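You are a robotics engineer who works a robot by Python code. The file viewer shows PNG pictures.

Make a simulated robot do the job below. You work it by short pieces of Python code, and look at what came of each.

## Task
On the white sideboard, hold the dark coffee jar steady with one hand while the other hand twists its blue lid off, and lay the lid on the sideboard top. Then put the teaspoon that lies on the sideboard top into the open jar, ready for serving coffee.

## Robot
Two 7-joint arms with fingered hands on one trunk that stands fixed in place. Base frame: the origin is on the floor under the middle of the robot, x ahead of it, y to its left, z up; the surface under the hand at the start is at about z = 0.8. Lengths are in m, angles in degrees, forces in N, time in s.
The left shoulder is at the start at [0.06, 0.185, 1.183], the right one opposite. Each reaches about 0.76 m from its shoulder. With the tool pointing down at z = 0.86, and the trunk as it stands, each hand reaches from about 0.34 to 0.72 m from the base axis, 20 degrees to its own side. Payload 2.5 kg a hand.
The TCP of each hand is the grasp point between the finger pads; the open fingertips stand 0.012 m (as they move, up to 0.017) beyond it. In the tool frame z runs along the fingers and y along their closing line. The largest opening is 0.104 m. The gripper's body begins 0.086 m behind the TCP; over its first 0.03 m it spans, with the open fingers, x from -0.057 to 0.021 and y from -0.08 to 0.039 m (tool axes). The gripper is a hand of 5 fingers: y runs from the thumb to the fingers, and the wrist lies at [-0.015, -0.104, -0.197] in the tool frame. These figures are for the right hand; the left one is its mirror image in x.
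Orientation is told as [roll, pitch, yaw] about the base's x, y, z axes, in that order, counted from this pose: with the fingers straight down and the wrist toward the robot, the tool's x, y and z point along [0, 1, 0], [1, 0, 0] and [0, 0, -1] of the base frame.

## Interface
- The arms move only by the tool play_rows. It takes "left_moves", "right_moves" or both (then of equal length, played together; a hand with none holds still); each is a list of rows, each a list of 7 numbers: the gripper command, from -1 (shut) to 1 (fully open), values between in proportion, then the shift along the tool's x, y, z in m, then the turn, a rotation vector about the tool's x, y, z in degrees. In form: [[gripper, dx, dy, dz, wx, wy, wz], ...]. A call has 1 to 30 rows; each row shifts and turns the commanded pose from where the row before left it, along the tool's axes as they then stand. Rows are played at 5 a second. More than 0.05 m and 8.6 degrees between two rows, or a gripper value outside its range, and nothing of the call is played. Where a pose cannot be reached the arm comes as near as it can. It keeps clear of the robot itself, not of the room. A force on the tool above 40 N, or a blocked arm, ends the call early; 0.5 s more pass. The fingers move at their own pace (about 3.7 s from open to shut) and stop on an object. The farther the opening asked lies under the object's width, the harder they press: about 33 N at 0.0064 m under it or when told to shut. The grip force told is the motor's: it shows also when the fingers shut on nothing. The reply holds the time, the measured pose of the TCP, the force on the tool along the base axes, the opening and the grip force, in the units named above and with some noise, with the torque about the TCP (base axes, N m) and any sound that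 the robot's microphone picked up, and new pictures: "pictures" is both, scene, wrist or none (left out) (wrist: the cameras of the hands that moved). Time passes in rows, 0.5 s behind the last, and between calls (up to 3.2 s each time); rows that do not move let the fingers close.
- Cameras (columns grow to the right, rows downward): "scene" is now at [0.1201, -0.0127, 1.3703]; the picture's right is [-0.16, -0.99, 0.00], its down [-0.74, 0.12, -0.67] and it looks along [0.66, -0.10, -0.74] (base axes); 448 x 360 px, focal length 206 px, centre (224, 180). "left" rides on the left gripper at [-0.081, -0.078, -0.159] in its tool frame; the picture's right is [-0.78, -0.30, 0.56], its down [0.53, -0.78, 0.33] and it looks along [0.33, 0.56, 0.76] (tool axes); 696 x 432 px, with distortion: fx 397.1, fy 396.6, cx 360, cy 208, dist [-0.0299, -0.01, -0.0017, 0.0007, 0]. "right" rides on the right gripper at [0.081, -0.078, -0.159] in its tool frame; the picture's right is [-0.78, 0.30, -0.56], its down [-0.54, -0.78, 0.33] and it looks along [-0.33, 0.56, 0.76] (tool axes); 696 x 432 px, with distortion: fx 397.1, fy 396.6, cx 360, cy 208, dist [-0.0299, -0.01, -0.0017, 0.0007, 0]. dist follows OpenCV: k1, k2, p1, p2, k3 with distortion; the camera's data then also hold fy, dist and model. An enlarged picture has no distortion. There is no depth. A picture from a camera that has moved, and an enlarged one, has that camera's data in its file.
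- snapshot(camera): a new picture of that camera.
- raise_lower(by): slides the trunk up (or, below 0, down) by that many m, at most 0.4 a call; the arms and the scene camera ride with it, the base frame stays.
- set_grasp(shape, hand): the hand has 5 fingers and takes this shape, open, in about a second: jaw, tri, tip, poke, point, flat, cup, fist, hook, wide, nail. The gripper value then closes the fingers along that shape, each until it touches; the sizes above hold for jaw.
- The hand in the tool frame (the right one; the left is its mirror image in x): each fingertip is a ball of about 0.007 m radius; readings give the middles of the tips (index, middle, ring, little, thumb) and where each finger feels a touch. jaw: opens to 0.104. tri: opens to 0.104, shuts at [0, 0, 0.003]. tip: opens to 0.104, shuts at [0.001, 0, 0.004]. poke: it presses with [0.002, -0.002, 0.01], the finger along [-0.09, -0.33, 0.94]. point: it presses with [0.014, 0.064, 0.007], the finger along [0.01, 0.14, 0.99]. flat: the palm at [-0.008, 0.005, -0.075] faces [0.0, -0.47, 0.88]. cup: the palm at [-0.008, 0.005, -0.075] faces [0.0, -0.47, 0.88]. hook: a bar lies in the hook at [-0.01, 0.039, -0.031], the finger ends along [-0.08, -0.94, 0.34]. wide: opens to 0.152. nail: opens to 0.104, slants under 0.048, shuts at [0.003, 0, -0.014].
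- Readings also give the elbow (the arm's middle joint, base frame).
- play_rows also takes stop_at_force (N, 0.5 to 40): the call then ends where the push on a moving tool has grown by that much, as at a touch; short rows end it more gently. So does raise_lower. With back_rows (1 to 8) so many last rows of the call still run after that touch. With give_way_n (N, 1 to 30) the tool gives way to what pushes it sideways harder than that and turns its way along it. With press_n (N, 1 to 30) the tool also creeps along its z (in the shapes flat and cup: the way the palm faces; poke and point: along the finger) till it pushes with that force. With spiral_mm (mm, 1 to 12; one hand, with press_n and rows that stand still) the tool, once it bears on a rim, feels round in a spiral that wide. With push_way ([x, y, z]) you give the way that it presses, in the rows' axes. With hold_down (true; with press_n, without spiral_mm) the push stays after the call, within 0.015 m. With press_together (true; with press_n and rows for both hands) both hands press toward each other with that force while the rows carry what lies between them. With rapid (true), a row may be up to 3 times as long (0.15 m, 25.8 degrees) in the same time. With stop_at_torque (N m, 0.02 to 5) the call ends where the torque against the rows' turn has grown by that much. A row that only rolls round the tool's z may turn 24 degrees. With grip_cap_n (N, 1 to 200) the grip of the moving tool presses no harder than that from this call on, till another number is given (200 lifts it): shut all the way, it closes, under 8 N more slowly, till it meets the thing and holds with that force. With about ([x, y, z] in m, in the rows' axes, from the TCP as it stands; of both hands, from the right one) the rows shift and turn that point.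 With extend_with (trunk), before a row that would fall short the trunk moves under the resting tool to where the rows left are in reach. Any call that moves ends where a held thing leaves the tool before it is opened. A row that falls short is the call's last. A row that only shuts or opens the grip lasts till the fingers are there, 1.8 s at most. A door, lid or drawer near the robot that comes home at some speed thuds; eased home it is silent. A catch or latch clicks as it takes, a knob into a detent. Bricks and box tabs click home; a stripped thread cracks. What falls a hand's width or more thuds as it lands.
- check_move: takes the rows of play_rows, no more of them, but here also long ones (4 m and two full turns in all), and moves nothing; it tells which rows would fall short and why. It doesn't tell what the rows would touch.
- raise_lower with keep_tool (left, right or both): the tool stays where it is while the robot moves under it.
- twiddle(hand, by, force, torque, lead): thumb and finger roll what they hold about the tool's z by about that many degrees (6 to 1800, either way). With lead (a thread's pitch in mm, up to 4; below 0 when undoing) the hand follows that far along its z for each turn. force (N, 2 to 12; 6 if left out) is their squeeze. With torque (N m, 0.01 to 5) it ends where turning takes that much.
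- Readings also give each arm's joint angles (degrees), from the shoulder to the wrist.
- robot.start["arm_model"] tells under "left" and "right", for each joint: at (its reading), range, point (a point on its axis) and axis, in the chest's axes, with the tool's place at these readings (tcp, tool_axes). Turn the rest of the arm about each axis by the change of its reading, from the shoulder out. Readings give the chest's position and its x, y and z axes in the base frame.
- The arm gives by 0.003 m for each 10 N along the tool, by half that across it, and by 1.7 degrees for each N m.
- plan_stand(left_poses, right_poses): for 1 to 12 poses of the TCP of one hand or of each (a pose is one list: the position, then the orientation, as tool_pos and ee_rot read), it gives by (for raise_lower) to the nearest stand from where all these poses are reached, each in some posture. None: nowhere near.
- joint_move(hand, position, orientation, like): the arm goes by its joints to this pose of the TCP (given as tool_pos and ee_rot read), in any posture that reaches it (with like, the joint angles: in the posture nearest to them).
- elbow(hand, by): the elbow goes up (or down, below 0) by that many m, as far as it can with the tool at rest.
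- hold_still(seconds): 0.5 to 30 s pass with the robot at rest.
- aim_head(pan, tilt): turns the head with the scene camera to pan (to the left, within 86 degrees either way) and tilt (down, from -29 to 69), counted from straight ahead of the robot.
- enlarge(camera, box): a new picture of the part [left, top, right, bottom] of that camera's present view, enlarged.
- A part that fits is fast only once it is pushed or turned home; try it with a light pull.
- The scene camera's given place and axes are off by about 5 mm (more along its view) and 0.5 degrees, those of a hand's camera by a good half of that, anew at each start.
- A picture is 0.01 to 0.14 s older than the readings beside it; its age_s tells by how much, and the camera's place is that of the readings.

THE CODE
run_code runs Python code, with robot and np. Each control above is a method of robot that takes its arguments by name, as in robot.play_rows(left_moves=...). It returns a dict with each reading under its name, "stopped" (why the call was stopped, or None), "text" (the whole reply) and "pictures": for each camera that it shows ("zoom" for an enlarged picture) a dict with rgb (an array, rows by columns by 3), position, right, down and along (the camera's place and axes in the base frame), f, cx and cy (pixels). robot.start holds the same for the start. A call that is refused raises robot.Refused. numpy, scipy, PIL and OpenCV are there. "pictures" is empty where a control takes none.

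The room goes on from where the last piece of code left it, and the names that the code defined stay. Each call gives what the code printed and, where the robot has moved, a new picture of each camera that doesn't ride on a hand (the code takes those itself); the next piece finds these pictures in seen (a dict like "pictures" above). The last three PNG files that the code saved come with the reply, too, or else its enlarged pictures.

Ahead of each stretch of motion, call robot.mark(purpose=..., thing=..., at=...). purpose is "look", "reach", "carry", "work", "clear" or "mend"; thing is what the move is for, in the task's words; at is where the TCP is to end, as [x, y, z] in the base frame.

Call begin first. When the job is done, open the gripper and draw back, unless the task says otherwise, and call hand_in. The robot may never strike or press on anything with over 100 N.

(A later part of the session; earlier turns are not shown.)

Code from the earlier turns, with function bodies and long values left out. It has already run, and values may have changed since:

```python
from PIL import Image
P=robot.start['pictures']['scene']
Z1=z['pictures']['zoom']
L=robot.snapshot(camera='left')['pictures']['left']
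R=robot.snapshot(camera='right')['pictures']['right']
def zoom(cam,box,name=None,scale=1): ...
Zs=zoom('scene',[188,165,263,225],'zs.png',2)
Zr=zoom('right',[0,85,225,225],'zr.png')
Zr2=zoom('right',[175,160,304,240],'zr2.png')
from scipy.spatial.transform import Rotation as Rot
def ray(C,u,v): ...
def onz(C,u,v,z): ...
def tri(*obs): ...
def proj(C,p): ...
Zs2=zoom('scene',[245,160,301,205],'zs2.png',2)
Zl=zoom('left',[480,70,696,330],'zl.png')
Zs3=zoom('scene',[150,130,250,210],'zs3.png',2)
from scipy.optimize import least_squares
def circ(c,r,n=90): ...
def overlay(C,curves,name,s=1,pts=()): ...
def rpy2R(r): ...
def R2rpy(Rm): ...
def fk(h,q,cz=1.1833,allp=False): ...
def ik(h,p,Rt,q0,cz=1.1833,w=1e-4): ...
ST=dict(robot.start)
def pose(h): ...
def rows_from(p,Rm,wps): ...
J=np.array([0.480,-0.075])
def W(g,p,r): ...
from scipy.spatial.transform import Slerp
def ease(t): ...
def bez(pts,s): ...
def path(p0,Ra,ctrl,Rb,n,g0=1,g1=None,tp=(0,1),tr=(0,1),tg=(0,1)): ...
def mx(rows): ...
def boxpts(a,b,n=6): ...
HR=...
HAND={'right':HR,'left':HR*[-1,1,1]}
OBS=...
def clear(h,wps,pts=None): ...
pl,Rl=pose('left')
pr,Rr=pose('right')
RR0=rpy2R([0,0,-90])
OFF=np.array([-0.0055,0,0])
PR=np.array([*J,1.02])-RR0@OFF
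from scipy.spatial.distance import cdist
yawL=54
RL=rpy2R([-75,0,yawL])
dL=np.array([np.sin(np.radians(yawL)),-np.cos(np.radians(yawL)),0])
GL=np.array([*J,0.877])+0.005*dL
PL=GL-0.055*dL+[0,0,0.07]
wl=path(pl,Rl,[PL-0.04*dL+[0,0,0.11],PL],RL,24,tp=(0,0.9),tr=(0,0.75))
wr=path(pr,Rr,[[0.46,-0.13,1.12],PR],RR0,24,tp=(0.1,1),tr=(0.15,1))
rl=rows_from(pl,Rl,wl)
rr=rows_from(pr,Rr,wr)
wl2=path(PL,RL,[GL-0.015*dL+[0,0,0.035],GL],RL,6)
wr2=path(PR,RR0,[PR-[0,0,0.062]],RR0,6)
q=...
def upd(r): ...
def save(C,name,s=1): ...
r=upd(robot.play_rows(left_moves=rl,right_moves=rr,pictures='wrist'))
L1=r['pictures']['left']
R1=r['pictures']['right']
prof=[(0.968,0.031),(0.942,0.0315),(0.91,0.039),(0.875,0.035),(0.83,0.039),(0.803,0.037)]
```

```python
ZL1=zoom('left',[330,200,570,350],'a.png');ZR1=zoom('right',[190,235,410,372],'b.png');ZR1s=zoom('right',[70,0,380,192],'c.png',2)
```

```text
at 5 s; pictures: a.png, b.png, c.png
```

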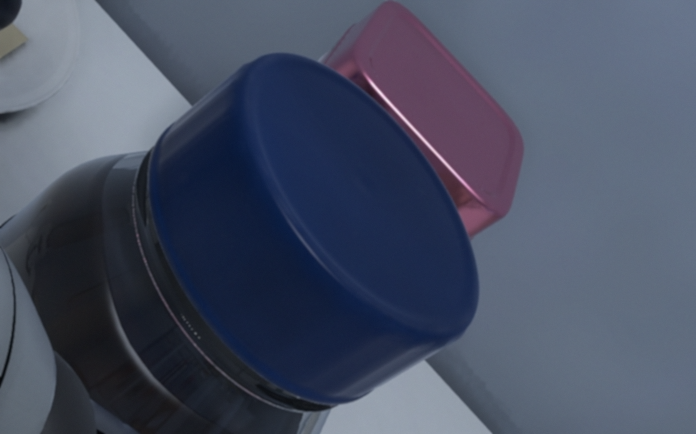

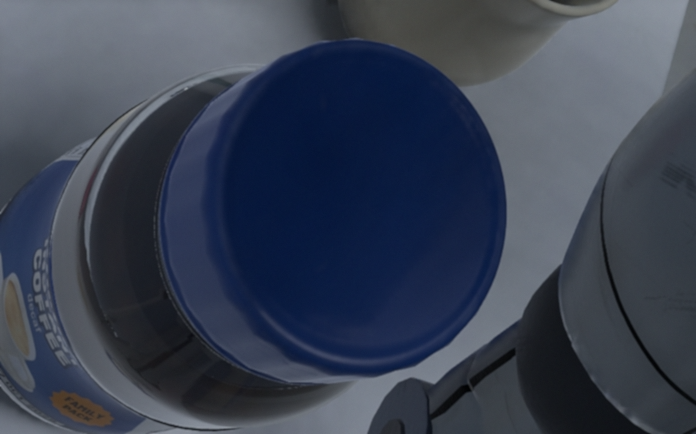

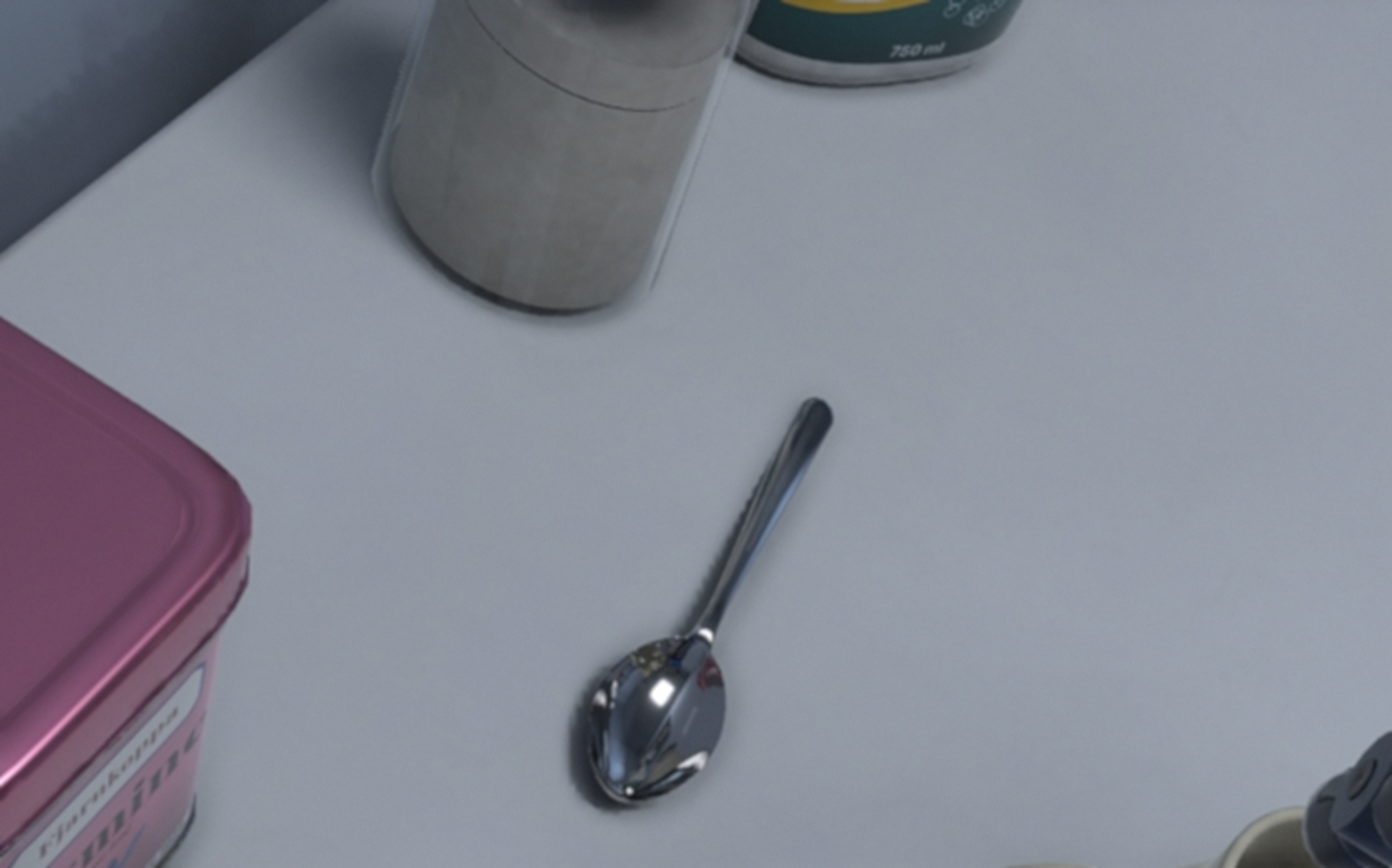

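```python
OB={'lid':[('s',Zs,230,85),('r',Zr,244,124),('l',ZL1,363,185),('r',ZR1,361,199)],
'send':[('s',Zs2,707/2,321/2),('r',Zr2,575,362),('r',ZR1s,820/2,398/2)],
'stip':[('s',Zs2,136/2,412/2),('r',Zr2,127,128),('r',ZR1s,620/2,802/2)],
'sneck':[('s',Zs2,345/2,368/2),('r',Zr2,292,206),('r',ZR1s,704/2,634/2)],
't1':[('s',Zs3,206,206),('l',Zl,406,247),('r',R,101,62)],
't3':[('s',Zs3,149/2,518/2),('l',Zl,321,348)],
'tin':[('s',Zs3,695/2,156/2),('l',Zl,530,88),('r',R,200,63),('l',ZL1,441,100)],
'shk':[('s',Z1,348,40),('r',R,336,152)]}
def corr(C,e):
    M=np.array([C['right'],C['down'],C['along']]).T
    M2=M@Rot.from_rotvec(e[3:]).as_matrix();D=dict(C);D['position']=np.array(C['position'])+M@e[:3]
    D['right'],D['down'],D['along']=M2.T;return D
def ba(OB,known={}):
    ks=list(OB);x0=np.r_[np.zeros(18),np.concatenate([tri(*[o[1:] for o in OB[k]])[0] if len(OB[k])>1 else known[k][0] for k in ks])]
    sig=np.r_[[.004,.004,.007],[.007]*3,[.0025,.0025,.004],[.0045]*3,[.0025,.0025,.004],[.0045]*3]
    def f(x):
        E=dict(s=x[:6],l=x[6:12],r=x[12:18]);res=list(x[:18]/sig)
        for i,k in enumerate(ks):
            p=x[18+3*i:21+3*i]
            if k in known: res+=list((p-known[k][0])/known[k][1])
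            for c,C,u,v in OB[k]:
                o,d=ray(corr(C,E[c]),u,v);res+=list(np.cross(d,p-o)/(0.0025 if k in('tin','shk') else 0.001))
        return np.array(res)
    s=least_squares(f,x0,x_scale=0.003);x=s.x;cov=np.sqrt(np.diag(np.linalg.inv(s.jac.T@s.jac)))
    E=dict(s=x[:6],l=x[6:12],r=x[12:18]);print('cost',s.cost,E)
    PT={k:x[18+3*i:21+3*i] for i,k in enumerate(ks)}
    for i,k in enumerate(ks):print(k,PT[k],cov[18+3*i:21+3*i])
    return E,PT
E,PT=ba(OB)
c=PT['lid']
prof=[(c[2]-0.001,0.031),(c[2]-0.027,0.0315),(0.905,0.039),(0.87,0.035),(0.83,0.039),(0.803,0.037)]
overlay(corr(ZL1,E['l']),[circ([*c[:2],z],rad) for z,rad in prof],'a.png');overlay(corr(ZR1,E['r']),[circ([*c[:2],z],rad) for z,rad in prof],'b.png')
ZL1b=zoom('left',[200,220,540,431]);overlay(corr(ZL1b,E['l']),[circ([*c[:2],z],rad) for z,rad in prof],'c.png')
```

```text
cost 6.5011350442343145 {'s': array([-0.0019, -0.0002,  0.0067, -0.001 ,  0.001 , -0.0038]), 'l': array([-0.0002,  0.0017,  0.0032, -0.0025, -0.0026,  0.0012]), 'r': array([ 0.0013,  0.0018, -0.0004, -0.0022, -0.001 ,  0.0001])}
lid [ 0.4831 -0.0751  0.9632] [0.0013 0.001  0.002 ]
send [ 0.5883 -0.3295  0.8004] [0.0011 0.0017 0.0035]
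stip [ 0.5718 -0.1895  0.8111] [0.001  0.001  0.0035]
sneck [ 0.577  -0.2372  0.8128] [0.001  0.0012 0.0034]
t1 [0.6538 0.0082 0.8081] [0.0032 0.0018 0.0057]
t3 [0.6094 0.1137 0.812 ] [0.0034 0.0029 0.0067]
tin [ 0.6706 -0.1104  0.9141] [0.0038 0.0016 0.004 ]
shk [ 0.6723 -0.3206  0.9278] [0.0096 0.0048 0.0096]
at 5 s; pictures: a.png, b.png, c.png
```

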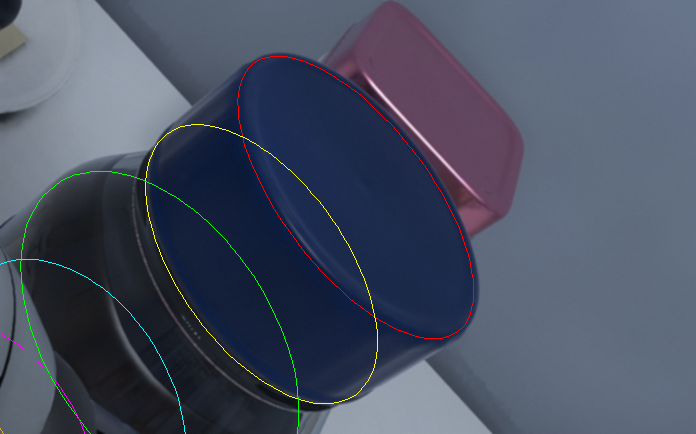

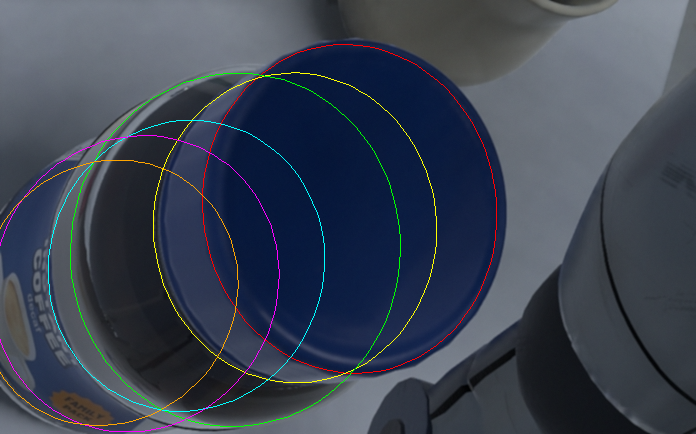

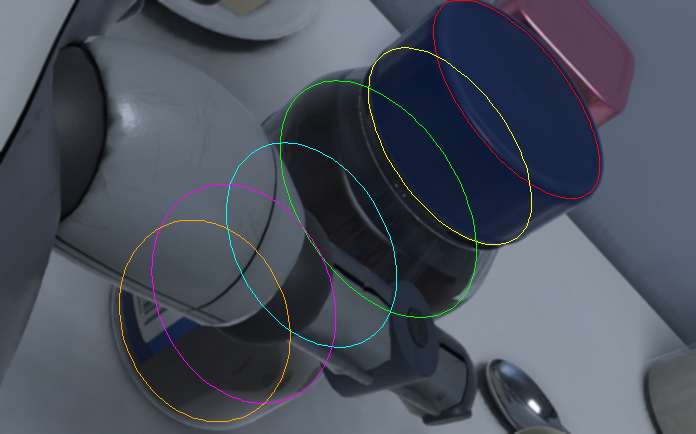

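```python
J=np.array([0.4826,-0.0752])
GL=np.array([*J,0.874])+0.005*dL
GR=np.array([*J,0.9535])-RR0@OFF
pl,Rl=pose('left');pr,Rr=pose('right')
wl2=path(pl,Rl,[GL-0.015*dL+[0,0,0.035],GL],RL,8);wr2=path(pr,Rr,[GR],RR0,8,g0=1,g1=0.7,tp=(0.15,1))
rl=rows_from(pl,Rl,wl2)+[[-1,0,0,0,0,0,0]];rr=rows_from(pr,Rr,wr2)+[[0.7,0,0,0,0,0,0]]
robot.mark(purpose='reach',thing='dark coffee jar',at=[float(v) for v in GL])
r=upd(robot.play_rows(left_moves=rl,right_moves=rr,pictures='wrist'))
print(r['text'])
L2=r['pictures']['left'];R2=r['pictures']['right']
prof=[(0.962,0.0313),(0.937,0.0315)]
overlay(corr(L2,E['l']),[circ([*J,z],rad) for z,rad in prof],'l.png');overlay(corr(R2,E['r']),[circ([*J,z],rad) for z,rad in prof],'r.png')
Zs4=zoom('scene',[188,165,263,225]);overlay(corr(Zs4,E['s']),[circ([*J,z],rad) for z,rad in prof],'s.png',2)
```

```text
time_s: 9.5
left_tool_pos: [0.4864, -0.0772, 0.873]
left_ee_rot: [-74.7, -0.6, 53.9]
left_force: [-0.7, 1.2, 0.0]
left_wrist_torque: [0.21, -0.03, -0.03]
left_grip_width: 0.0575
left_finger_force: 33.1
left_shape: jaw
left_fingertips: [[-0.0061, 0.0391, 0.0042], [0.0107, 0.0396, 0.004], [0.0278, 0.0408, 0.0002], [0.0437, 0.04, -0.0118], [-0.0014, -0.0405, 0.0035]]
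left_touch: [[-0.0058, 0.0368, -0.0026], [0.0117, 0.0352, 0.0036], [0.0279, 0.0361, 0.0005], [0.0419, 0.036, -0.0091], [-0.0003, -0.0361, 0.0001]]
left_joint angles: [26.7, 6.7, -77.1, 85.9, -51.3, -75.3, 170.9]
left_elbow: [0.1855, 0.1958, 0.9455]
right_tool_pos: [0.4877, -0.0734, 0.9525]
right_ee_rot: [0.1, -0.1, -90.0]
right_force: [0.5, -0.1, 0.2]
right_wrist_torque: [-0.01, 0.0, 0.0]
right_grip_width: 0.0889
right_finger_force: 0.1
right_shape: jaw
right_fingertips: [[0.0061, 0.0515, 0.0034], [-0.0114, 0.0515, 0.0036], [-0.0267, 0.0519, 0.0003], [-0.0419, 0.0486, -0.0153], [0.0003, -0.052, 0.0023]]
right_joint angles: [102.4, 0.4, -118.9, 65.9, -84.8, 102.0, -30.8]
right_elbow: [0.3281, -0.1702, 1.2272]
left joints allow a turn about the tool's z of: [360.0, -50.0]
right joints allow a turn about the tool's z of: [40.0, -120.0]
trunk travel left (down, up): [-0.578, 0.362]
chest position: [-0.0004, -0.0002, 1.1834]
chest axes: [[1.0, 0.0, 0.0], [0.0, 1.0, 0.0], [0.0, 0.0, 1.0]]
head pan, tilt: [-9.0, 48.1]
at 9 s; pictures: scene, l.png, r.png, s.png
```

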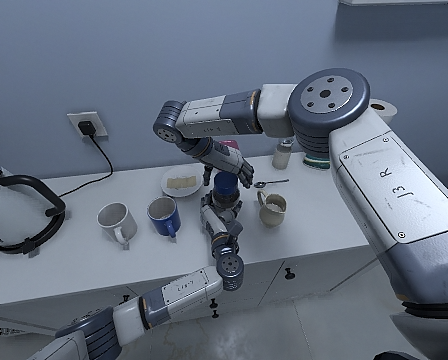

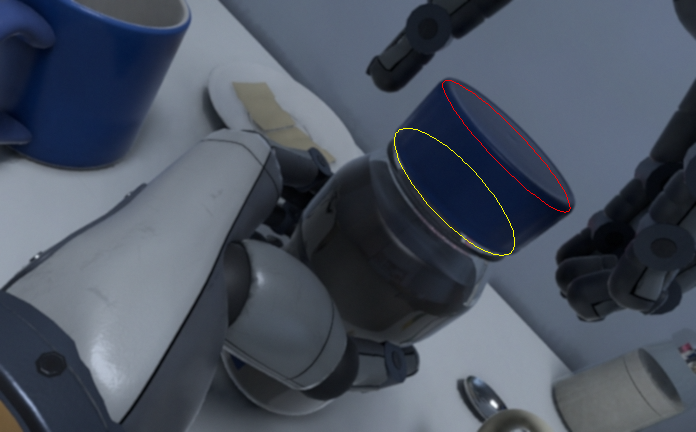

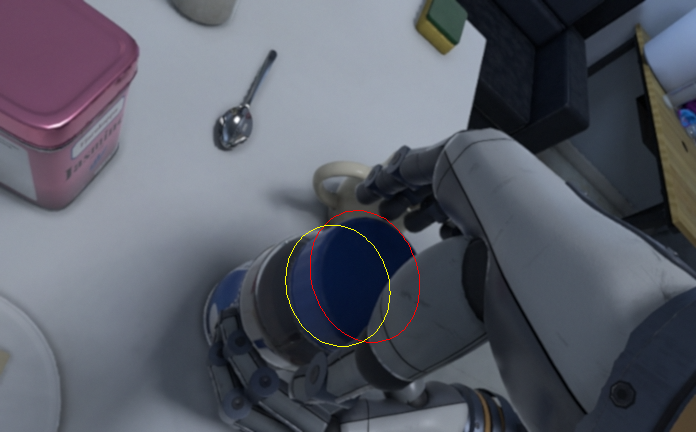

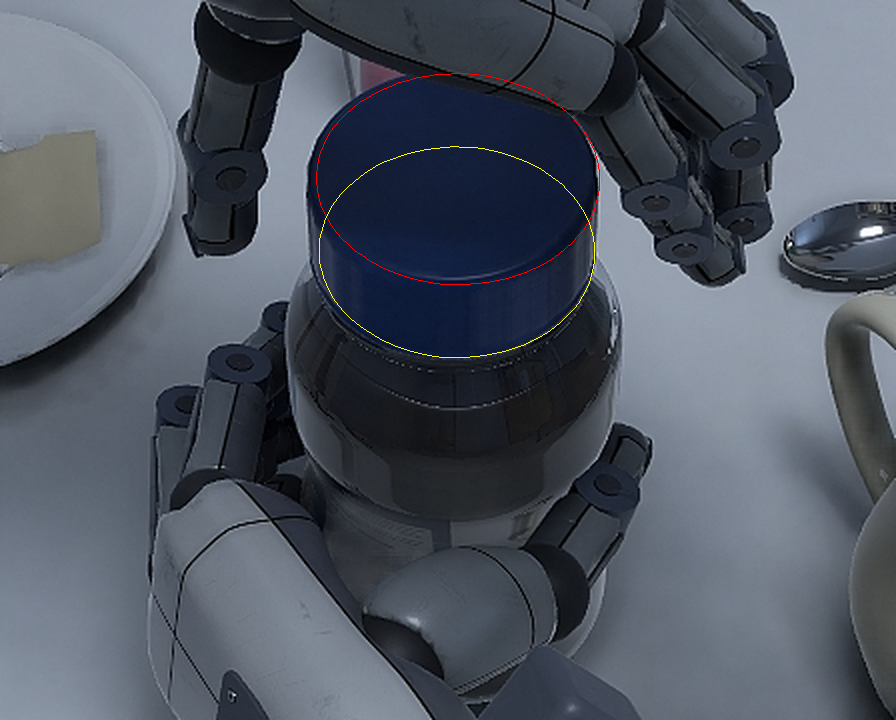

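```python
robot.mark(purpose='reach',thing='blue lid',at=[float(v) for v in GR])
r=upd(robot.play_rows(right_moves=[[-1,0,0,0,0,0,0]]))
print(r['text'])
pr,Rr=pose('right')
T=np.array([t for t in r['right_touch'] if t is not None and len(t)==3]);print(T@Rr.T+pr)
s=least_squares(lambda x:np.hypot(T[:,0]-x[0],T[:,1]-x[1])-x[2],[0,0,0.03]);print(s.x,s.fun)
z=zoom('left',[330,30,650,280],'l.png');z=zoom('scene',[188,165,263,225],'s.png',2)
```

```text
time_s: 11.6
left_tool_pos: [0.4869, -0.0785, 0.8733]
left_ee_rot: [-74.8, -0.6, 53.9]
left_force: [0.2, 0.2, -0.6]
left_mean force: [0.41, 0.62, -0.04]
left_wrist_torque: [0.2, -0.04, -0.06]
left_grip_width: 0.0574
left_finger_force: 32.8
left_shape: jaw
left_fingertips: [[-0.0061, 0.0391, 0.0042], [0.0107, 0.0396, 0.004], [0.0278, 0.0408, 0.0002], [0.0418, 0.0403, -0.0122], [-0.0006, -0.0401, 0.0035]]
left_touch: [[-0.0053, 0.0377, -0.0018], [0.0115, 0.0346, 0.0027], [0.0281, 0.0361, 0.0009], [0.0417, 0.0354, -0.01], [-0.001, -0.0357, -0.0014]]
left_joint angles: [26.7, 6.7, -77.2, 86.0, -51.3, -75.2, 170.9]
left_elbow: [0.1855, 0.1958, 0.9455]
right_tool_pos: [0.4878, -0.0731, 0.9522]
right_ee_rot: [0.1, -0.2, -89.8]
right_force: [-0.4, 1.2, -1.4]
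right_mean force: [0.25, -0.11, 0.08]
right_wrist_torque: [0.05, -0.01, 0.07]
right_grip_width: 0.0501
right_finger_force: 33.5
right_shape: jaw
right_fingertips: [[0.0059, 0.0331, 0.0043], [-0.0111, 0.0369, 0.0051], [-0.0276, 0.0327, -0.0003], [-0.0425, 0.0311, -0.0125], [0.001, -0.0359, 0.0026]]
right_touch: [[0.0032, 0.0308, 0.0038], [-0.0122, 0.0312, 0.0046], [-0.0259, 0.0265, 0.0002], -, [-0.001, -0.0313, 0.0029]]
right_joint angles: [102.4, 0.4, -118.9, 65.9, -84.8, 101.9, -30.8]
right_elbow: [0.3281, -0.1702, 1.2272]
right joints allow a turn about the tool's z of: [40.0, -120.0]
trunk travel left (down, up): [-0.578, 0.362]
chest position: [-0.0003, -0.0002, 1.1834]
chest axes: [[1.0, 0.0, -0.0001], [0.0, 1.0, 0.0], [0.0001, 0.0, 1.0]]
head pan, tilt: [-9.0, 48.1]
[[ 0.4911 -0.1039  0.9485]
 [ 0.4757 -0.1044  0.9477]
 [ 0.462  -0.0997  0.952 ]
 [ 0.4867 -0.0418  0.9492]]
[-0.0071  0.0001  0.0321] [ 0.0003 -0.0006  0.0003 -0.    ]
at 12 s; pictures: scene, l.png, s.png
```

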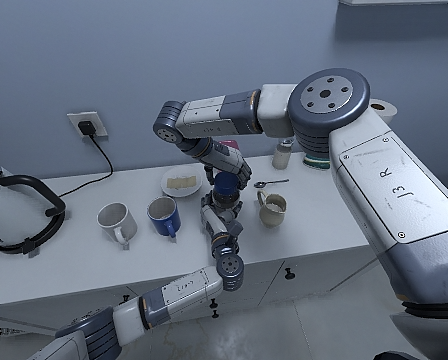

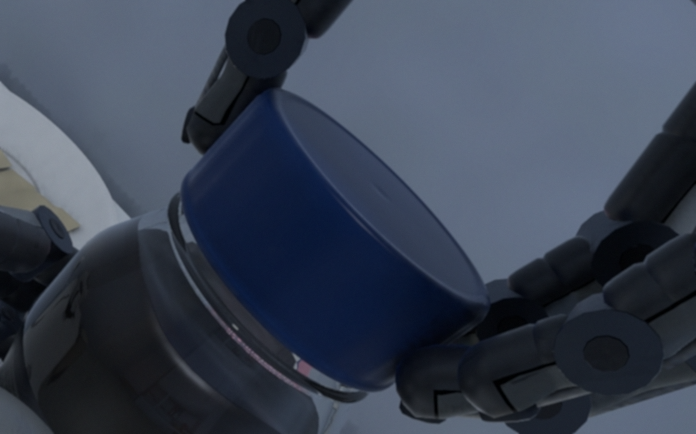

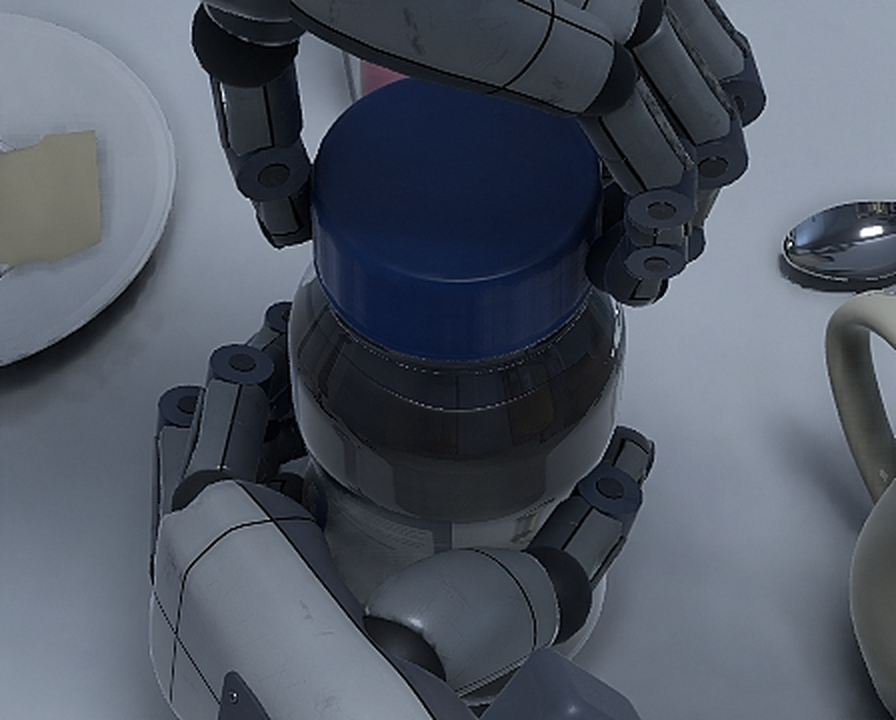

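```python
OFF=np.array([-0.0067,0,0])
def twist_rows(total,g,rise=0.0):
    n=int(np.ceil(abs(total)/8.4+1.2));w=np.ones(n);w[0]=0.45;w[1]=0.8;w[-1]=0.55;w/=w.sum()
    rows=[]
    for k in w:
        a=total*k;Rz=Rot.from_euler('z',a,degrees=True).as_matrix();d=OFF-Rz@OFF
        rows.append([g,float(d[0]),float(d[1]),float(-rise*k),0,0,float(a)])
    return rows
rows=twist_rows(-125,-1,0.0012);print(len(rows),mx(rows))
c=robot.check_move(right_moves=rows);print(c['text'])
if 'every row' in c['text']:
    robot.mark(purpose='work',thing='blue lid',at=[0.478,-0.068,0.9535])
    r=upd(robot.play_rows(right_moves=rows,stop_at_torque=3.5))
    print(r['text'])
    z=zoom('left',[330,30,650,280],'l.png');z=zoom('scene',[188,165,263,225],'s.png',2)
```

```text
17 (np.float64(0.0009), np.float64(7.91))
every row is in reach
right fingertips at the last pose, as now bent (base frame): [[0.501, -0.046, 0.951], [0.514, -0.057, 0.951], [0.52, -0.074, 0.955], [0.527, -0.086, 0.967], [0.447, -0.089, 0.952]]
time_s: 15.6
left_tool_pos: [0.4873, -0.0788, 0.8732]
left_ee_rot: [-74.8, -0.6, 54.0]
left_force: [1.0, -2.9, 0.2]
left_wrist_torque: [0.19, -0.07, 0.07]
left_grip_width: 0.0567
left_finger_force: 32.9
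left_shape: jaw
left_fingertips: [[-0.0061, 0.0391, 0.0042], [0.0107, 0.0386, 0.0038], [0.0281, 0.0393, 0.0006], [0.0431, 0.0398, -0.0124], [-0.0006, -0.0401, 0.0035]]
left_touch: [[-0.007, 0.0371, -0.0021], [0.0117, 0.0345, 0.0033], [0.0283, 0.0363, 0.0006], [0.0419, 0.036, -0.0098], [-0.0013, -0.0376, -0.0023]]
left_joint angles: [26.7, 6.4, -77.1, 85.7, -51.4, -75.4, 171.0]
left_elbow: [0.1872, 0.1977, 0.9442]
right_tool_pos: [0.4774, -0.0687, 0.9533]
right_ee_rot: [0.3, 0.0, 34.9]
right_force: [-0.9, 2.0, -0.5]
right_wrist_torque: [-0.06, 0.2, -0.05]
right_grip_width: 0.0464
right_finger_force: 33.2
right_shape: jaw
right_fingertips: [[0.0075, 0.0325, 0.0037], [-0.0107, 0.0364, 0.0046], [-0.0272, 0.0318, 0.0003], [-0.042, 0.0298, -0.0121], [0.0006, -0.0375, 0.0031]]
right_touch: [[0.0035, 0.0289, 0.004], [-0.0108, 0.0312, 0.0044], [-0.0253, 0.0265, -0.0001], -, [0.0003, -0.0338, 0.003]]
right_joint angles: [111.2, 39.2, -123.9, 108.0, -107.2, 35.6, -135.0]
right_elbow: [0.2701, -0.34, 1.2523]
right joints allow a turn about the tool's z of: [170.0, -10.0]
trunk travel left (down, up): [-0.578, 0.362]
chest position: [-0.0003, -0.0003, 1.1833]
chest axes: [[1.0, 0.0, -0.0001], [0.0, 1.0, 0.0001], [0.0001, -0.0001, 1.0]]
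head pan, tilt: [-9.0, 48.1]
at 16 s; pictures: scene, l.png, s.png
```

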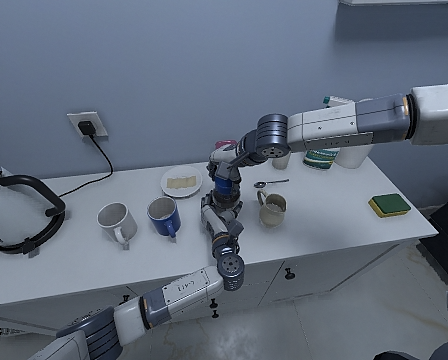

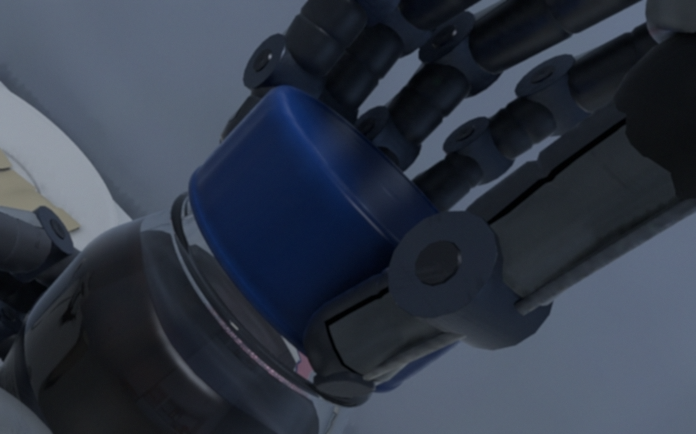

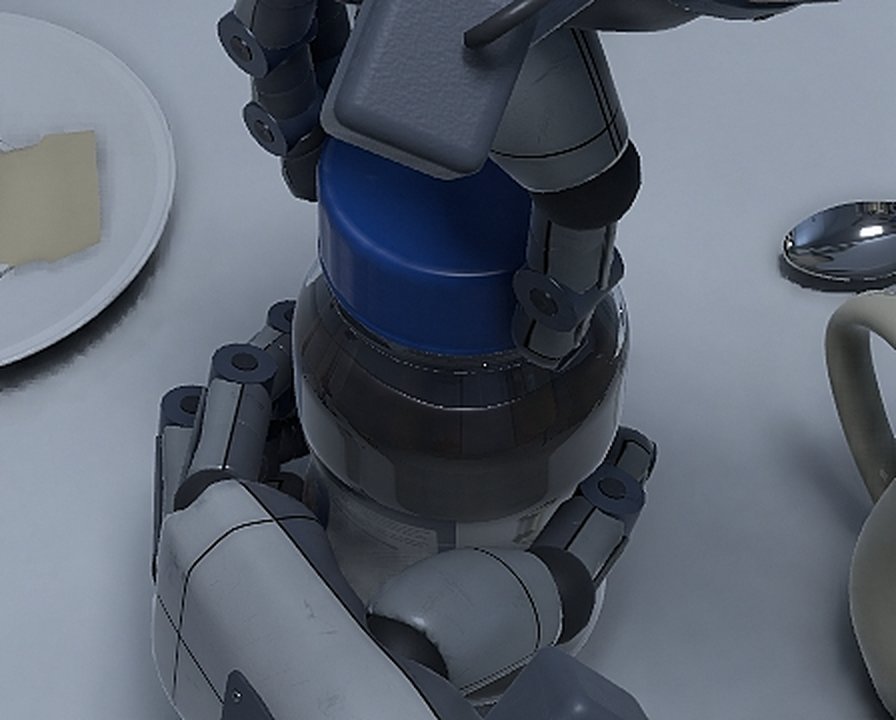

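```python
def roll_rows(total,g,step=17):
    n=int(np.ceil(abs(total)/step+1));w=np.ones(n);w[0]=0.5;w[-1]=0.5;w/=w.sum()
    return [[g,0,0,0,0,0,float(total*k)] for k in w]
chk=[[0.7,0,0,0,0,0,75],[0.7,0,0,0,0,0,75],[0.7,0,0,0,0,0,-78],[0.7,0,0,0,0,0,-78]]
pr,Rr=pose('right');cen=pr+Rr@OFF;print(cen)
wps=[(0.7,cen-rpy2R([0,0,y])@OFF,rpy2R([0,0,y])) for y in(0,-40,-80,-115,-80,-40,0,20,41)]
c=robot.check_move(right_moves=rows_from(pr,Rr,wps));print(c['text'])
if 'every row' in c['text']:
    robot.mark(purpose='work',thing='blue lid',at=[float(v) for v in wps[3][1]])
    rows=[[0.68,0,0,0,0,0,0]]+roll_rows(150,0.68)+[[0.68,0,0,0,0,0,0]]
    r=upd(robot.play_rows(right_moves=rows,about=[float(v) for v in OFF]))
    print(r['text'])
    pr,Rr=pose('right');print(pr+Rr@OFF)
    z=zoom('left',[330,30,650,280],'l.png');z=zoom('scene',[188,165,263,225],'s.png',2)
```

```text
[ 0.4812 -0.0742  0.9533]
every row is in reach
right fingertips at the last pose, as now bent (base frame): [[0.496, -0.044, 0.951], [0.511, -0.055, 0.951], [0.518, -0.07, 0.955], [0.527, -0.082, 0.967], [0.448, -0.094, 0.952]]
time_s: 19.1
left_tool_pos: [0.4872, -0.0784, 0.8733]
left_ee_rot: [-74.8, -0.5, 54.0]
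left_force: [-0.7, 0.1, 0.2]
left_wrist_torque: [0.14, -0.03, -0.01]
left_grip_width: 0.0566
left_finger_force: 33.1
left_shape: jaw
left_fingertips: [[-0.0061, 0.0391, 0.0042], [0.0107, 0.0386, 0.0038], [0.0281, 0.0393, 0.0006], [0.0414, 0.0407, -0.0121], [-0.0006, -0.0401, 0.0035]]
left_touch: [[-0.0067, 0.0373, -0.0018], [0.0126, 0.0344, 0.0035], [0.0279, 0.0367, 0.0001], [0.0409, 0.0353, -0.0099], [-0.0014, -0.0362, -0.0011]]
left_joint angles: [26.7, 6.6, -77.1, 85.8, -51.3, -75.2, 171.1]
left_elbow: [0.1854, 0.1974, 0.9455]
right_tool_pos: [0.4867, -0.0768, 0.955]
right_ee_rot: [-0.3, 0.2, -115.0]
right_force: [-0.3, -0.1, 0.6]
right_wrist_torque: [0.01, 0.03, -0.04]
right_grip_width: 0.0877
right_finger_force: 0.0
right_shape: jaw
right_fingertips: [[0.006, 0.0512, 0.004], [-0.011, 0.0509, 0.0045], [-0.029, 0.0515, 0.0], [-0.0426, 0.0482, -0.0156], [0.0005, -0.0517, 0.0035]]
right_joint angles: [94.1, -3.3, -109.3, 45.5, -84.8, 114.2, -19.9]
right_elbow: [0.3274, -0.1489, 1.195]
right joints allow a turn about the tool's z of: [20.0, -160.0]
trunk travel left (down, up): [-0.578, 0.362]
chest position: [-0.0004, -0.0003, 1.1836]
chest axes: [[1.0, 0.0, -0.0001], [0.0, 1.0, 0.0001], [0.0001, -0.0001, 1.0]]
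head pan, tilt: [-9.0, 48.1]
[ 0.4806 -0.074   0.955 ]
at 19 s; pictures: scene, l.png, s.png
```

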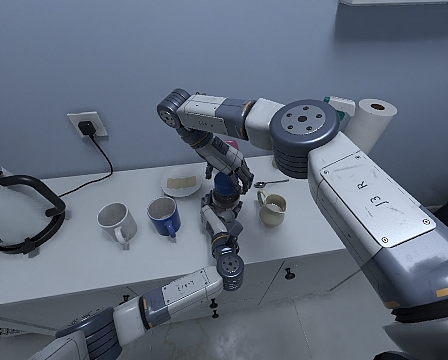

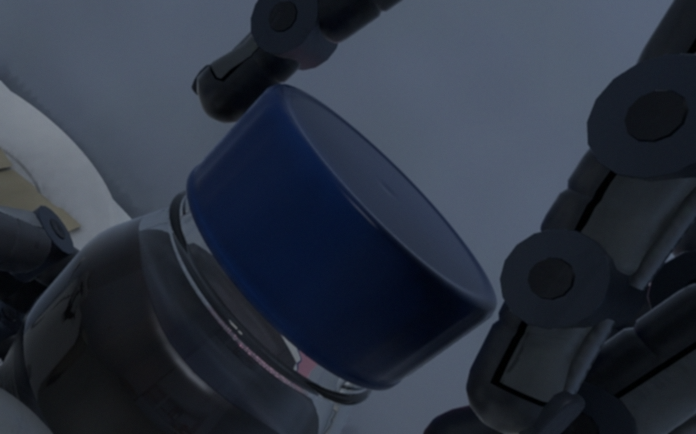

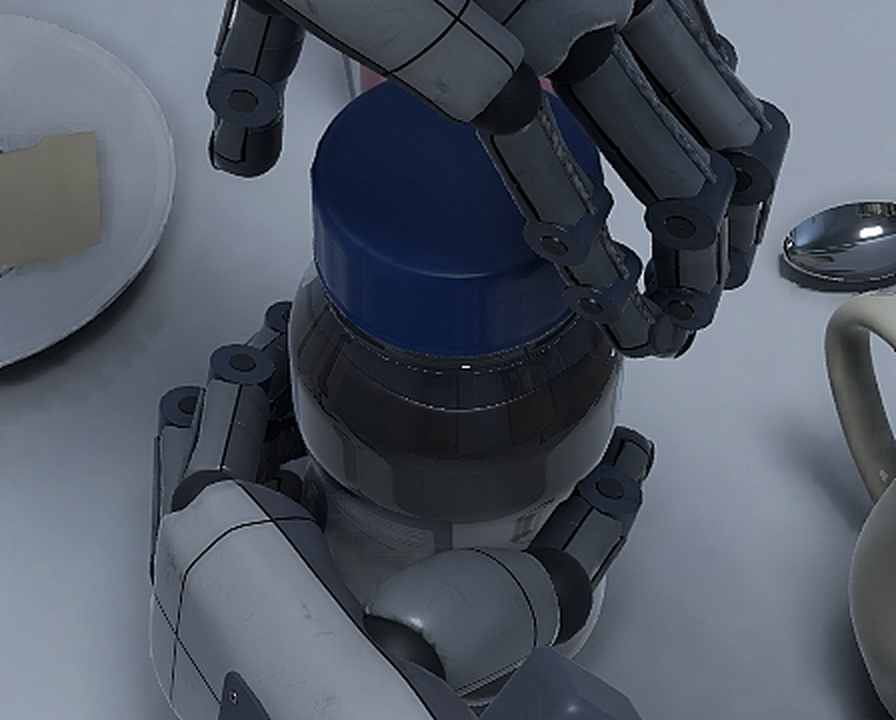

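```python
def with_rise(rows,rise):
    tot=sum(abs(x[6]) for x in rows)
    return [[x[0],0,0,-rise*abs(x[6])/tot,0,0,x[6]] for x in rows]
robot.mark(purpose='work',thing='blue lid',at=[0.477,-0.069,0.956])
rows=[[-1,0,0,0,0,0,0],[-1,0,0,0,0,0,0]]+twist_rows(-156,-1,0.0018)
r=upd(robot.play_rows(right_moves=rows,stop_at_torque=2.5))
print(r['text'])
z=zoom('left',[330,30,650,280],'l.png');z=zoom('scene',[188,165,263,225],'s.png',2)
```

```text
time_s: 25.2
left_tool_pos: [0.4872, -0.0797, 0.8738]
left_ee_rot: [-74.8, -0.6, 54.0]
left_force: [0.2, -2.3, 0.7]
left_wrist_torque: [0.19, -0.03, 0.06]
left_grip_width: 0.0567
left_finger_force: 32.9
left_shape: jaw
left_fingertips: [[-0.0061, 0.0391, 0.0042], [0.0107, 0.0386, 0.0038], [0.0281, 0.0393, 0.0006], [0.0414, 0.0407, -0.0121], [-0.0006, -0.0401, 0.0035]]
left_touch: [[-0.0074, 0.0369, -0.0031], [0.0121, 0.0342, 0.0027], [0.0284, 0.0345, 0.0009], [0.0422, 0.0358, -0.0096], [-0.0007, -0.0369, -0.0022]]
left_joint angles: [26.7, 6.4, -77.1, 85.5, -51.3, -75.2, 171.1]
left_elbow: [0.1837, 0.197, 0.9424]
right_tool_pos: [0.4734, -0.0691, 0.9567]
right_ee_rot: [-0.3, 0.1, 41.1]
right_force: [-1.3, 2.8, 0.3]
right_wrist_torque: [-0.02, 0.01, -0.02]
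right_grip_width: 0.0471
right_finger_force: 33.0
right_shape: jaw
right_fingertips: [[0.0059, 0.0334, 0.0037], [-0.0117, 0.0368, 0.0033], [-0.0271, 0.0332, -0.0007], [-0.043, 0.0401, -0.0103], [-0.0006, -0.0345, 0.0029]]
right_touch: [[0.0038, 0.0287, 0.0043], [-0.0108, 0.0333, 0.0039], [-0.0261, 0.0288, -0.0004], -, [-0.0026, -0.0322, 0.0028]]
right_joint angles: [109.8, 40.8, -121.8, 106.8, -100.8, 34.6, -147.8]
right_elbow: [0.2673, -0.351, 1.2482]
right joints allow a turn about the tool's z of: [180.0, 0.0]
trunk travel left (down, up): [-0.578, 0.362]
chest position: [0.0003, 0.0001, 1.1849]
chest axes: [[1.0, 0.0, 0.0], [0.0, 1.0, 0.0], [0.0, 0.0, 1.0]]
head pan, tilt: [-9.0, 48.1]
at 25 s; pictures: scene, l.png, s.png
```

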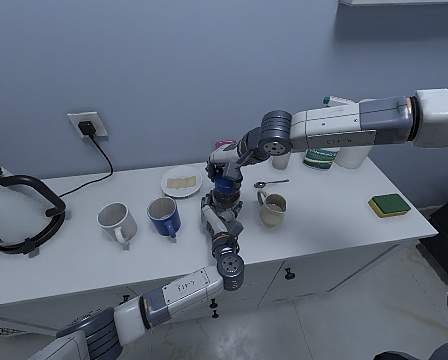

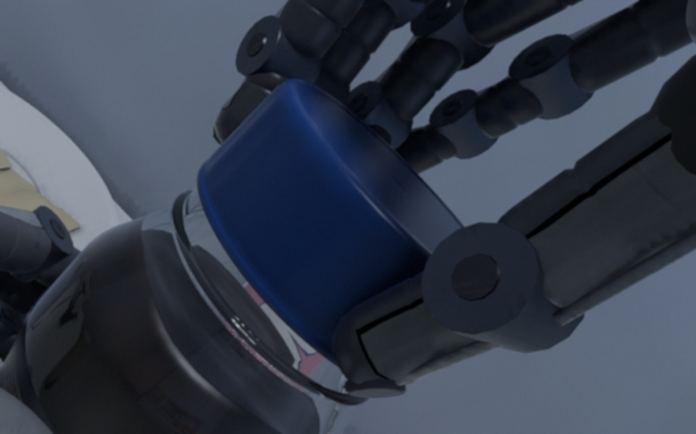

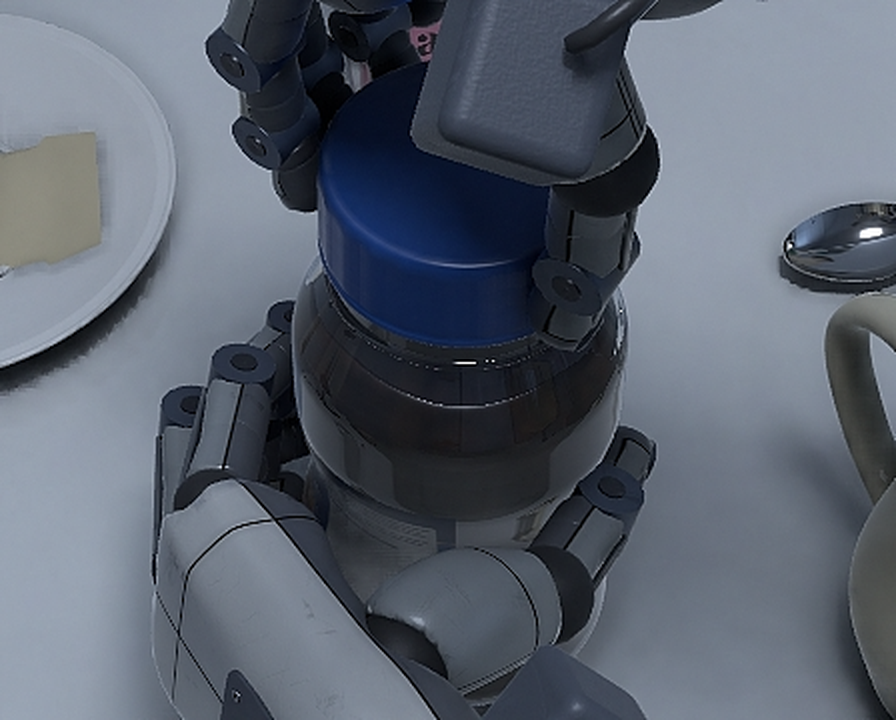

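```python
robot.mark(purpose='work',thing='blue lid',at=[0.474,-0.069,0.987])
rows=[[-1,0,0,-d,0,0,0] for d in (0.001,0.001,0.001,0.001,0.001,0.0015,0.002,0.003,0.004,0.005,0.005,0.005)]
r=upd(robot.play_rows(right_moves=rows,stop_at_force=5))
print(r['text'])
z=zoom('left',[330,30,650,280],'l.png');z=zoom('scene',[188,165,263,225],'s.png',2)
```

```text
time_s: 28.0
left_tool_pos: [0.4859, -0.0766, 0.8726]
left_ee_rot: [-74.9, -0.5, 54.0]
left_force: [0.6, -0.6, 0.3]
left_wrist_torque: [0.14, -0.06, -0.03]
left_grip_width: 0.0565
left_finger_force: 32.9
left_shape: jaw
left_fingertips: [[-0.0061, 0.0391, 0.0042], [0.0107, 0.0386, 0.0038], [0.0281, 0.0393, 0.0006], [0.0424, 0.0414, -0.0122], [-0.0009, -0.0404, 0.0028]]
left_touch: [[-0.0076, 0.037, -0.0018], [0.0123, 0.0333, 0.0032], [0.0277, 0.0354, 0.0012], [0.0417, 0.0358, -0.0089], [-0.0013, -0.0358, -0.0008]]
left_joint angles: [26.7, 6.6, -77.1, 85.7, -51.4, -75.2, 171.2]
left_elbow: [0.1861, 0.1951, 0.9436]
right_tool_pos: [0.4768, -0.0697, 0.9868]
right_ee_rot: [0.2, 0.3, 41.0]
right_force: [0.5, -0.5, 0.1]
right_wrist_torque: [0.03, 0.0, 0.0]
right_grip_width: 0.0454
right_finger_force: 32.9
right_shape: jaw
right_fingertips: [[0.0066, 0.0305, 0.0042], [-0.0117, 0.0368, 0.0033], [-0.0271, 0.0332, -0.0007], [-0.043, 0.0401, -0.0103], [0.0, -0.0345, 0.0028]]
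right_touch: [[0.0049, 0.0266, 0.0036], [-0.0103, 0.032, 0.0036], [-0.0267, 0.0292, 0.0005], -, [-0.0007, -0.0294, 0.003]]
right_joint angles: [112.8, 41.7, -119.2, 106.0, -93.1, 38.4, -153.3]
right_elbow: [0.2606, -0.352, 1.2592]
right joints allow a turn about the tool's z of: [180.0, 0.0]
trunk travel left (down, up): [-0.578, 0.362]
chest position: [0.0003, 0.0001, 1.1849]
chest axes: [[1.0, 0.0, 0.0], [0.0, 1.0, 0.0], [0.0, 0.0, 1.0]]
head pan, tilt: [-9.0, 48.1]
at 28 s; pictures: scene, l.png, s.png
```

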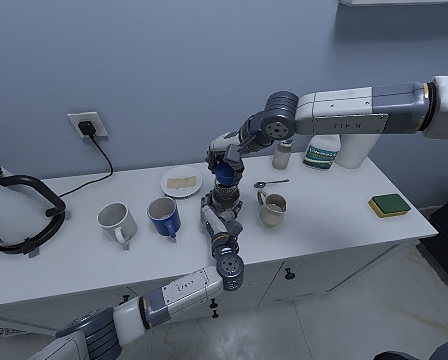

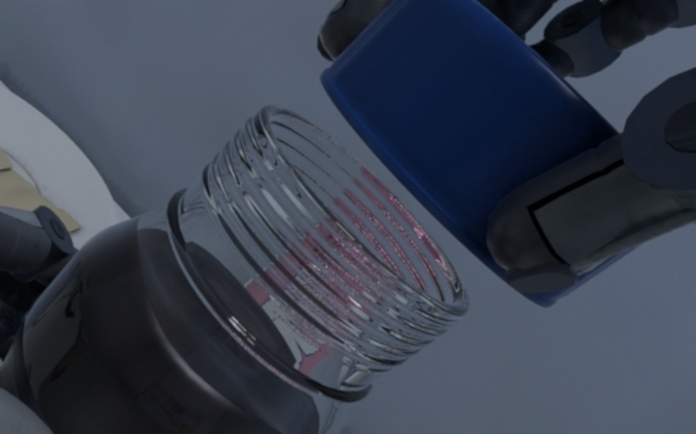

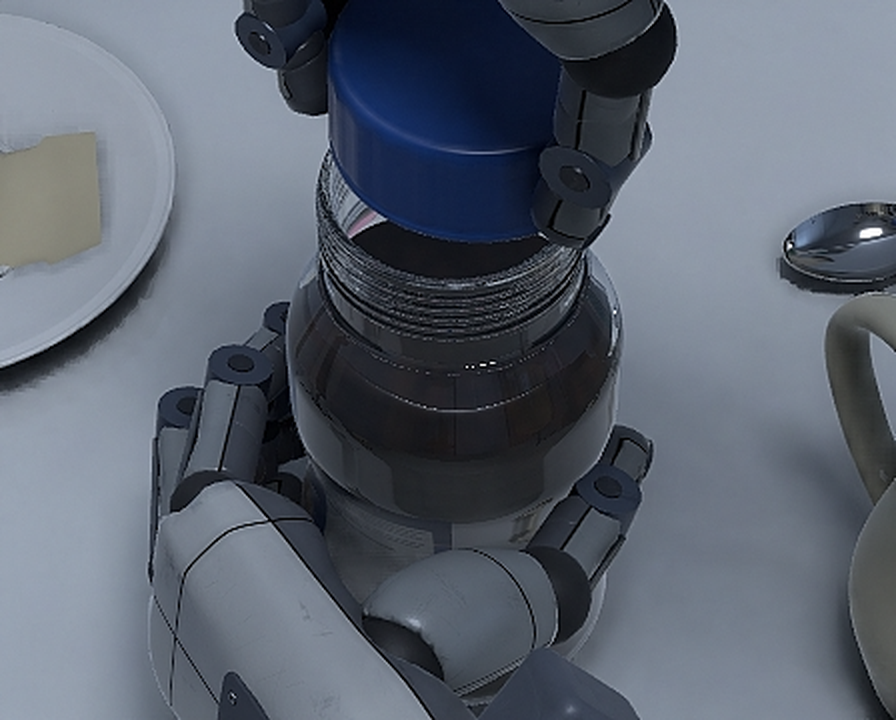

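```python
ZLm=z_l=zoom('left',[330,30,650,280])
pr,Rr=pose('right');RD=rpy2R([0,0,7]);PD=np.array([0.45,-0.365,0.832])
wr=path(pr,Rr,[[0.465,-0.25,1.02],[0.45,-0.365,0.98],PD],RD,16,g0=-1)
LIDP=np.vstack([circ([OFF[0],0,z],0.032,16) for z in(0.017,-0.01)])
OBS['lid']=(0.482,-0.074,0.029,0.961)
print(clear('right',wr),clear('right',wr,LIDP),sep='\n')
rr=rows_from(pr,Rr,wr);print(mx(rr))
c=robot.check_move(right_moves=rr+[[-1,0,0,0.02,0,0,0]]);print(c['text'])
```

```text
{'mug': 0.114, 'mugh': 0.154, 'jug': 0.067, 'jugh': 0.075, 'tin': 0.072, 'shaker': 0.076, 'plate': 0.167, 'jar': 0.042, 'lid': 0.019, 'table': 0.019}
{'mug': 0.134, 'mugh': 0.156, 'jug': 0.058, 'jugh': 0.077, 'tin': 0.114, 'shaker': 0.132, 'plate': 0.18, 'jar': 0.036, 'lid': 0.01, 'table': 0.013}
(np.float64(0.0359), np.float64(3.17))
right hand would fall short: row 9 (row 9: joint 7 at its end (1 is at the shoulder); short by 0.023 m and 2.0 degrees; another posture of the arm reaches the last pose; with extend_with the robot looks for a place from which the rows are in reach)
right fingertips at the last pose, as now bent (base frame): [[0.48, -0.354, 0.808], [0.488, -0.371, 0.808], [0.486, -0.389, 0.812], [0.495, -0.403, 0.823], [0.416, -0.369, 0.809]]
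at 28 s; pictures: scene, 053_zoom.png
```

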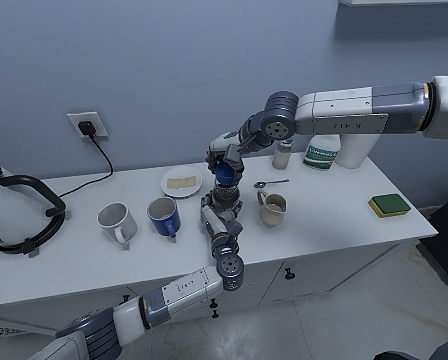

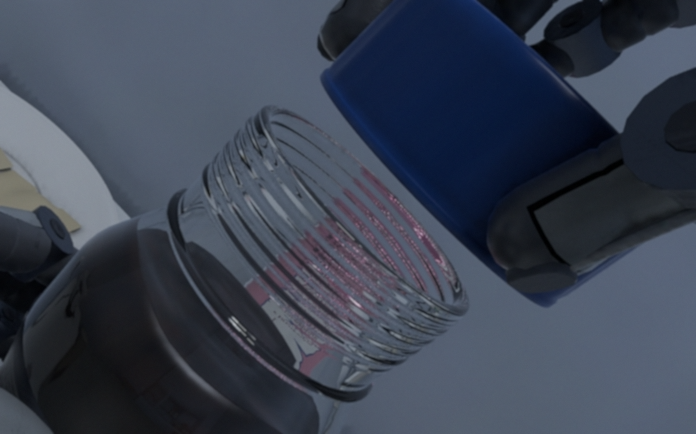

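```python
RD=rpy2R([0,0,-8])
wr=path(pr,Rr,[[0.465,-0.25,1.02],[0.45,-0.365,0.98],PD],RD,17,g0=-1,tr=(0,0.6))
print(clear('right',wr),clear('right',wr,LIDP),sep='\n')
rr=rows_from(pr,Rr,wr);print(mx(rr))
c=robot.check_move(right_moves=rr+[[-1,0,0,0.02,0,0,0]]);print(c['text'])
nxt=[W(1,[0.45,-0.365,0.87],[0,0,-8]),W(1,[0.585,-0.305,0.86],[0,0,7]),W(1,[0.586,-0.305,0.795],[0,0,7])]
print(robot.check_move(right_moves=rows_from(pr,Rr,wr+nxt))['text'])
if 'every row' in c['text']:
    robot.mark(purpose='carry',thing='blue lid',at=[0.45,-0.365,0.817])
    r=upd(robot.play_rows(right_moves=rr,left_moves=[[1,0,0,0,0,0,0]]*len(rr),pictures='wrist'))
    print(r['text'])
    R3=r['pictures']['right'];save(R3,'r.png')
    Zs5=zoom('scene',[188,165,263,225],'s.png',2);ZL3=zoom('left',[200,80,650,420],'l.png')
```

```text
{'mug': 0.114, 'mugh': 0.154, 'jug': 0.066, 'jugh': 0.083, 'tin': 0.072, 'shaker': 0.091, 'plate': 0.166, 'jar': 0.042, 'lid': 0.019, 'table': 0.019}
{'mug': 0.133, 'mugh': 0.156, 'jug': 0.059, 'jugh': 0.077, 'tin': 0.115, 'shaker': 0.136, 'plate': 0.18, 'jar': 0.036, 'lid': 0.01, 'table': 0.013}
(np.float64(0.0337), np.float64(7.14))
every row is in reach
right fingertips at the last pose, as now bent (base frame): [[0.482, -0.362, 0.808], [0.485, -0.381, 0.808], [0.479, -0.397, 0.812], [0.484, -0.413, 0.823], [0.417, -0.36, 0.809]]
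every row is in reach
right fingertips at the last pose, as now bent (base frame): [[0.616, -0.294, 0.792], [0.624, -0.311, 0.792], [0.622, -0.329, 0.796], [0.631, -0.343, 0.807], [0.553, -0.309, 0.792]]
time_s: 31.8
left_tool_pos: [0.4854, -0.0768, 0.8728]
left_ee_rot: [-75.0, -0.4, 54.1]
left_force: [-0.5, 0.2, -0.4]
left_wrist_torque: [-0.02, -0.01, -0.03]
left_grip_width: 0.1016
left_finger_force: 0.1
left_shape: jaw
left_fingertips: [[-0.0061, 0.0566, 0.0035], [0.0106, 0.0589, 0.0035], [0.028, 0.0588, -0.0003], [0.0438, 0.0543, -0.0167], [-0.0006, -0.06, 0.0011]]
left_joint angles: [27.2, 6.8, -77.8, 86.0, -50.7, -75.7, 171.6]
left_elbow: [0.1875, 0.1973, 0.9437]
right_tool_pos: [0.4514, -0.3652, 0.8311]
right_ee_rot: [0.1, -0.2, -8.2]
right_force: [0.4, 0.2, 0.0]
right_wrist_torque: [-0.04, 0.05, 0.0]
right_grip_width: 0.0454
right_finger_force: 32.7
right_shape: jaw
right_fingertips: [[0.0066, 0.0305, 0.0042], [-0.0117, 0.0368, 0.0033], [-0.0272, 0.0347, -0.0004], [-0.043, 0.0401, -0.0103], [0.0, -0.0345, 0.0028]]
right_touch: [[0.0051, 0.0277, 0.0036], [-0.0121, 0.0335, 0.004], [-0.0259, 0.0303, -0.0002], -, [-0.0008, -0.0296, 0.0025]]
right_joint angles: [89.4, 76.2, -123.1, 100.1, -137.5, 31.2, -115.3]
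right_elbow: [0.1403, -0.4425, 1.1703]
left joints allow a turn about the tool's z of: [360.0, -50.0]
right joints allow a turn about the tool's z of: [160.0, -10.0]
trunk travel left (down, up): [-0.578, 0.362]
chest position: [-0.0007, 0.0002, 1.1831]
chest axes: [[1.0, 0.0, 0.0], [0.0, 1.0, 0.0], [0.0, 0.0, 1.0]]
head pan, tilt: [-9.0, 48.1]
at 32 s; pictures: scene, r.png, s.png, l.png
```

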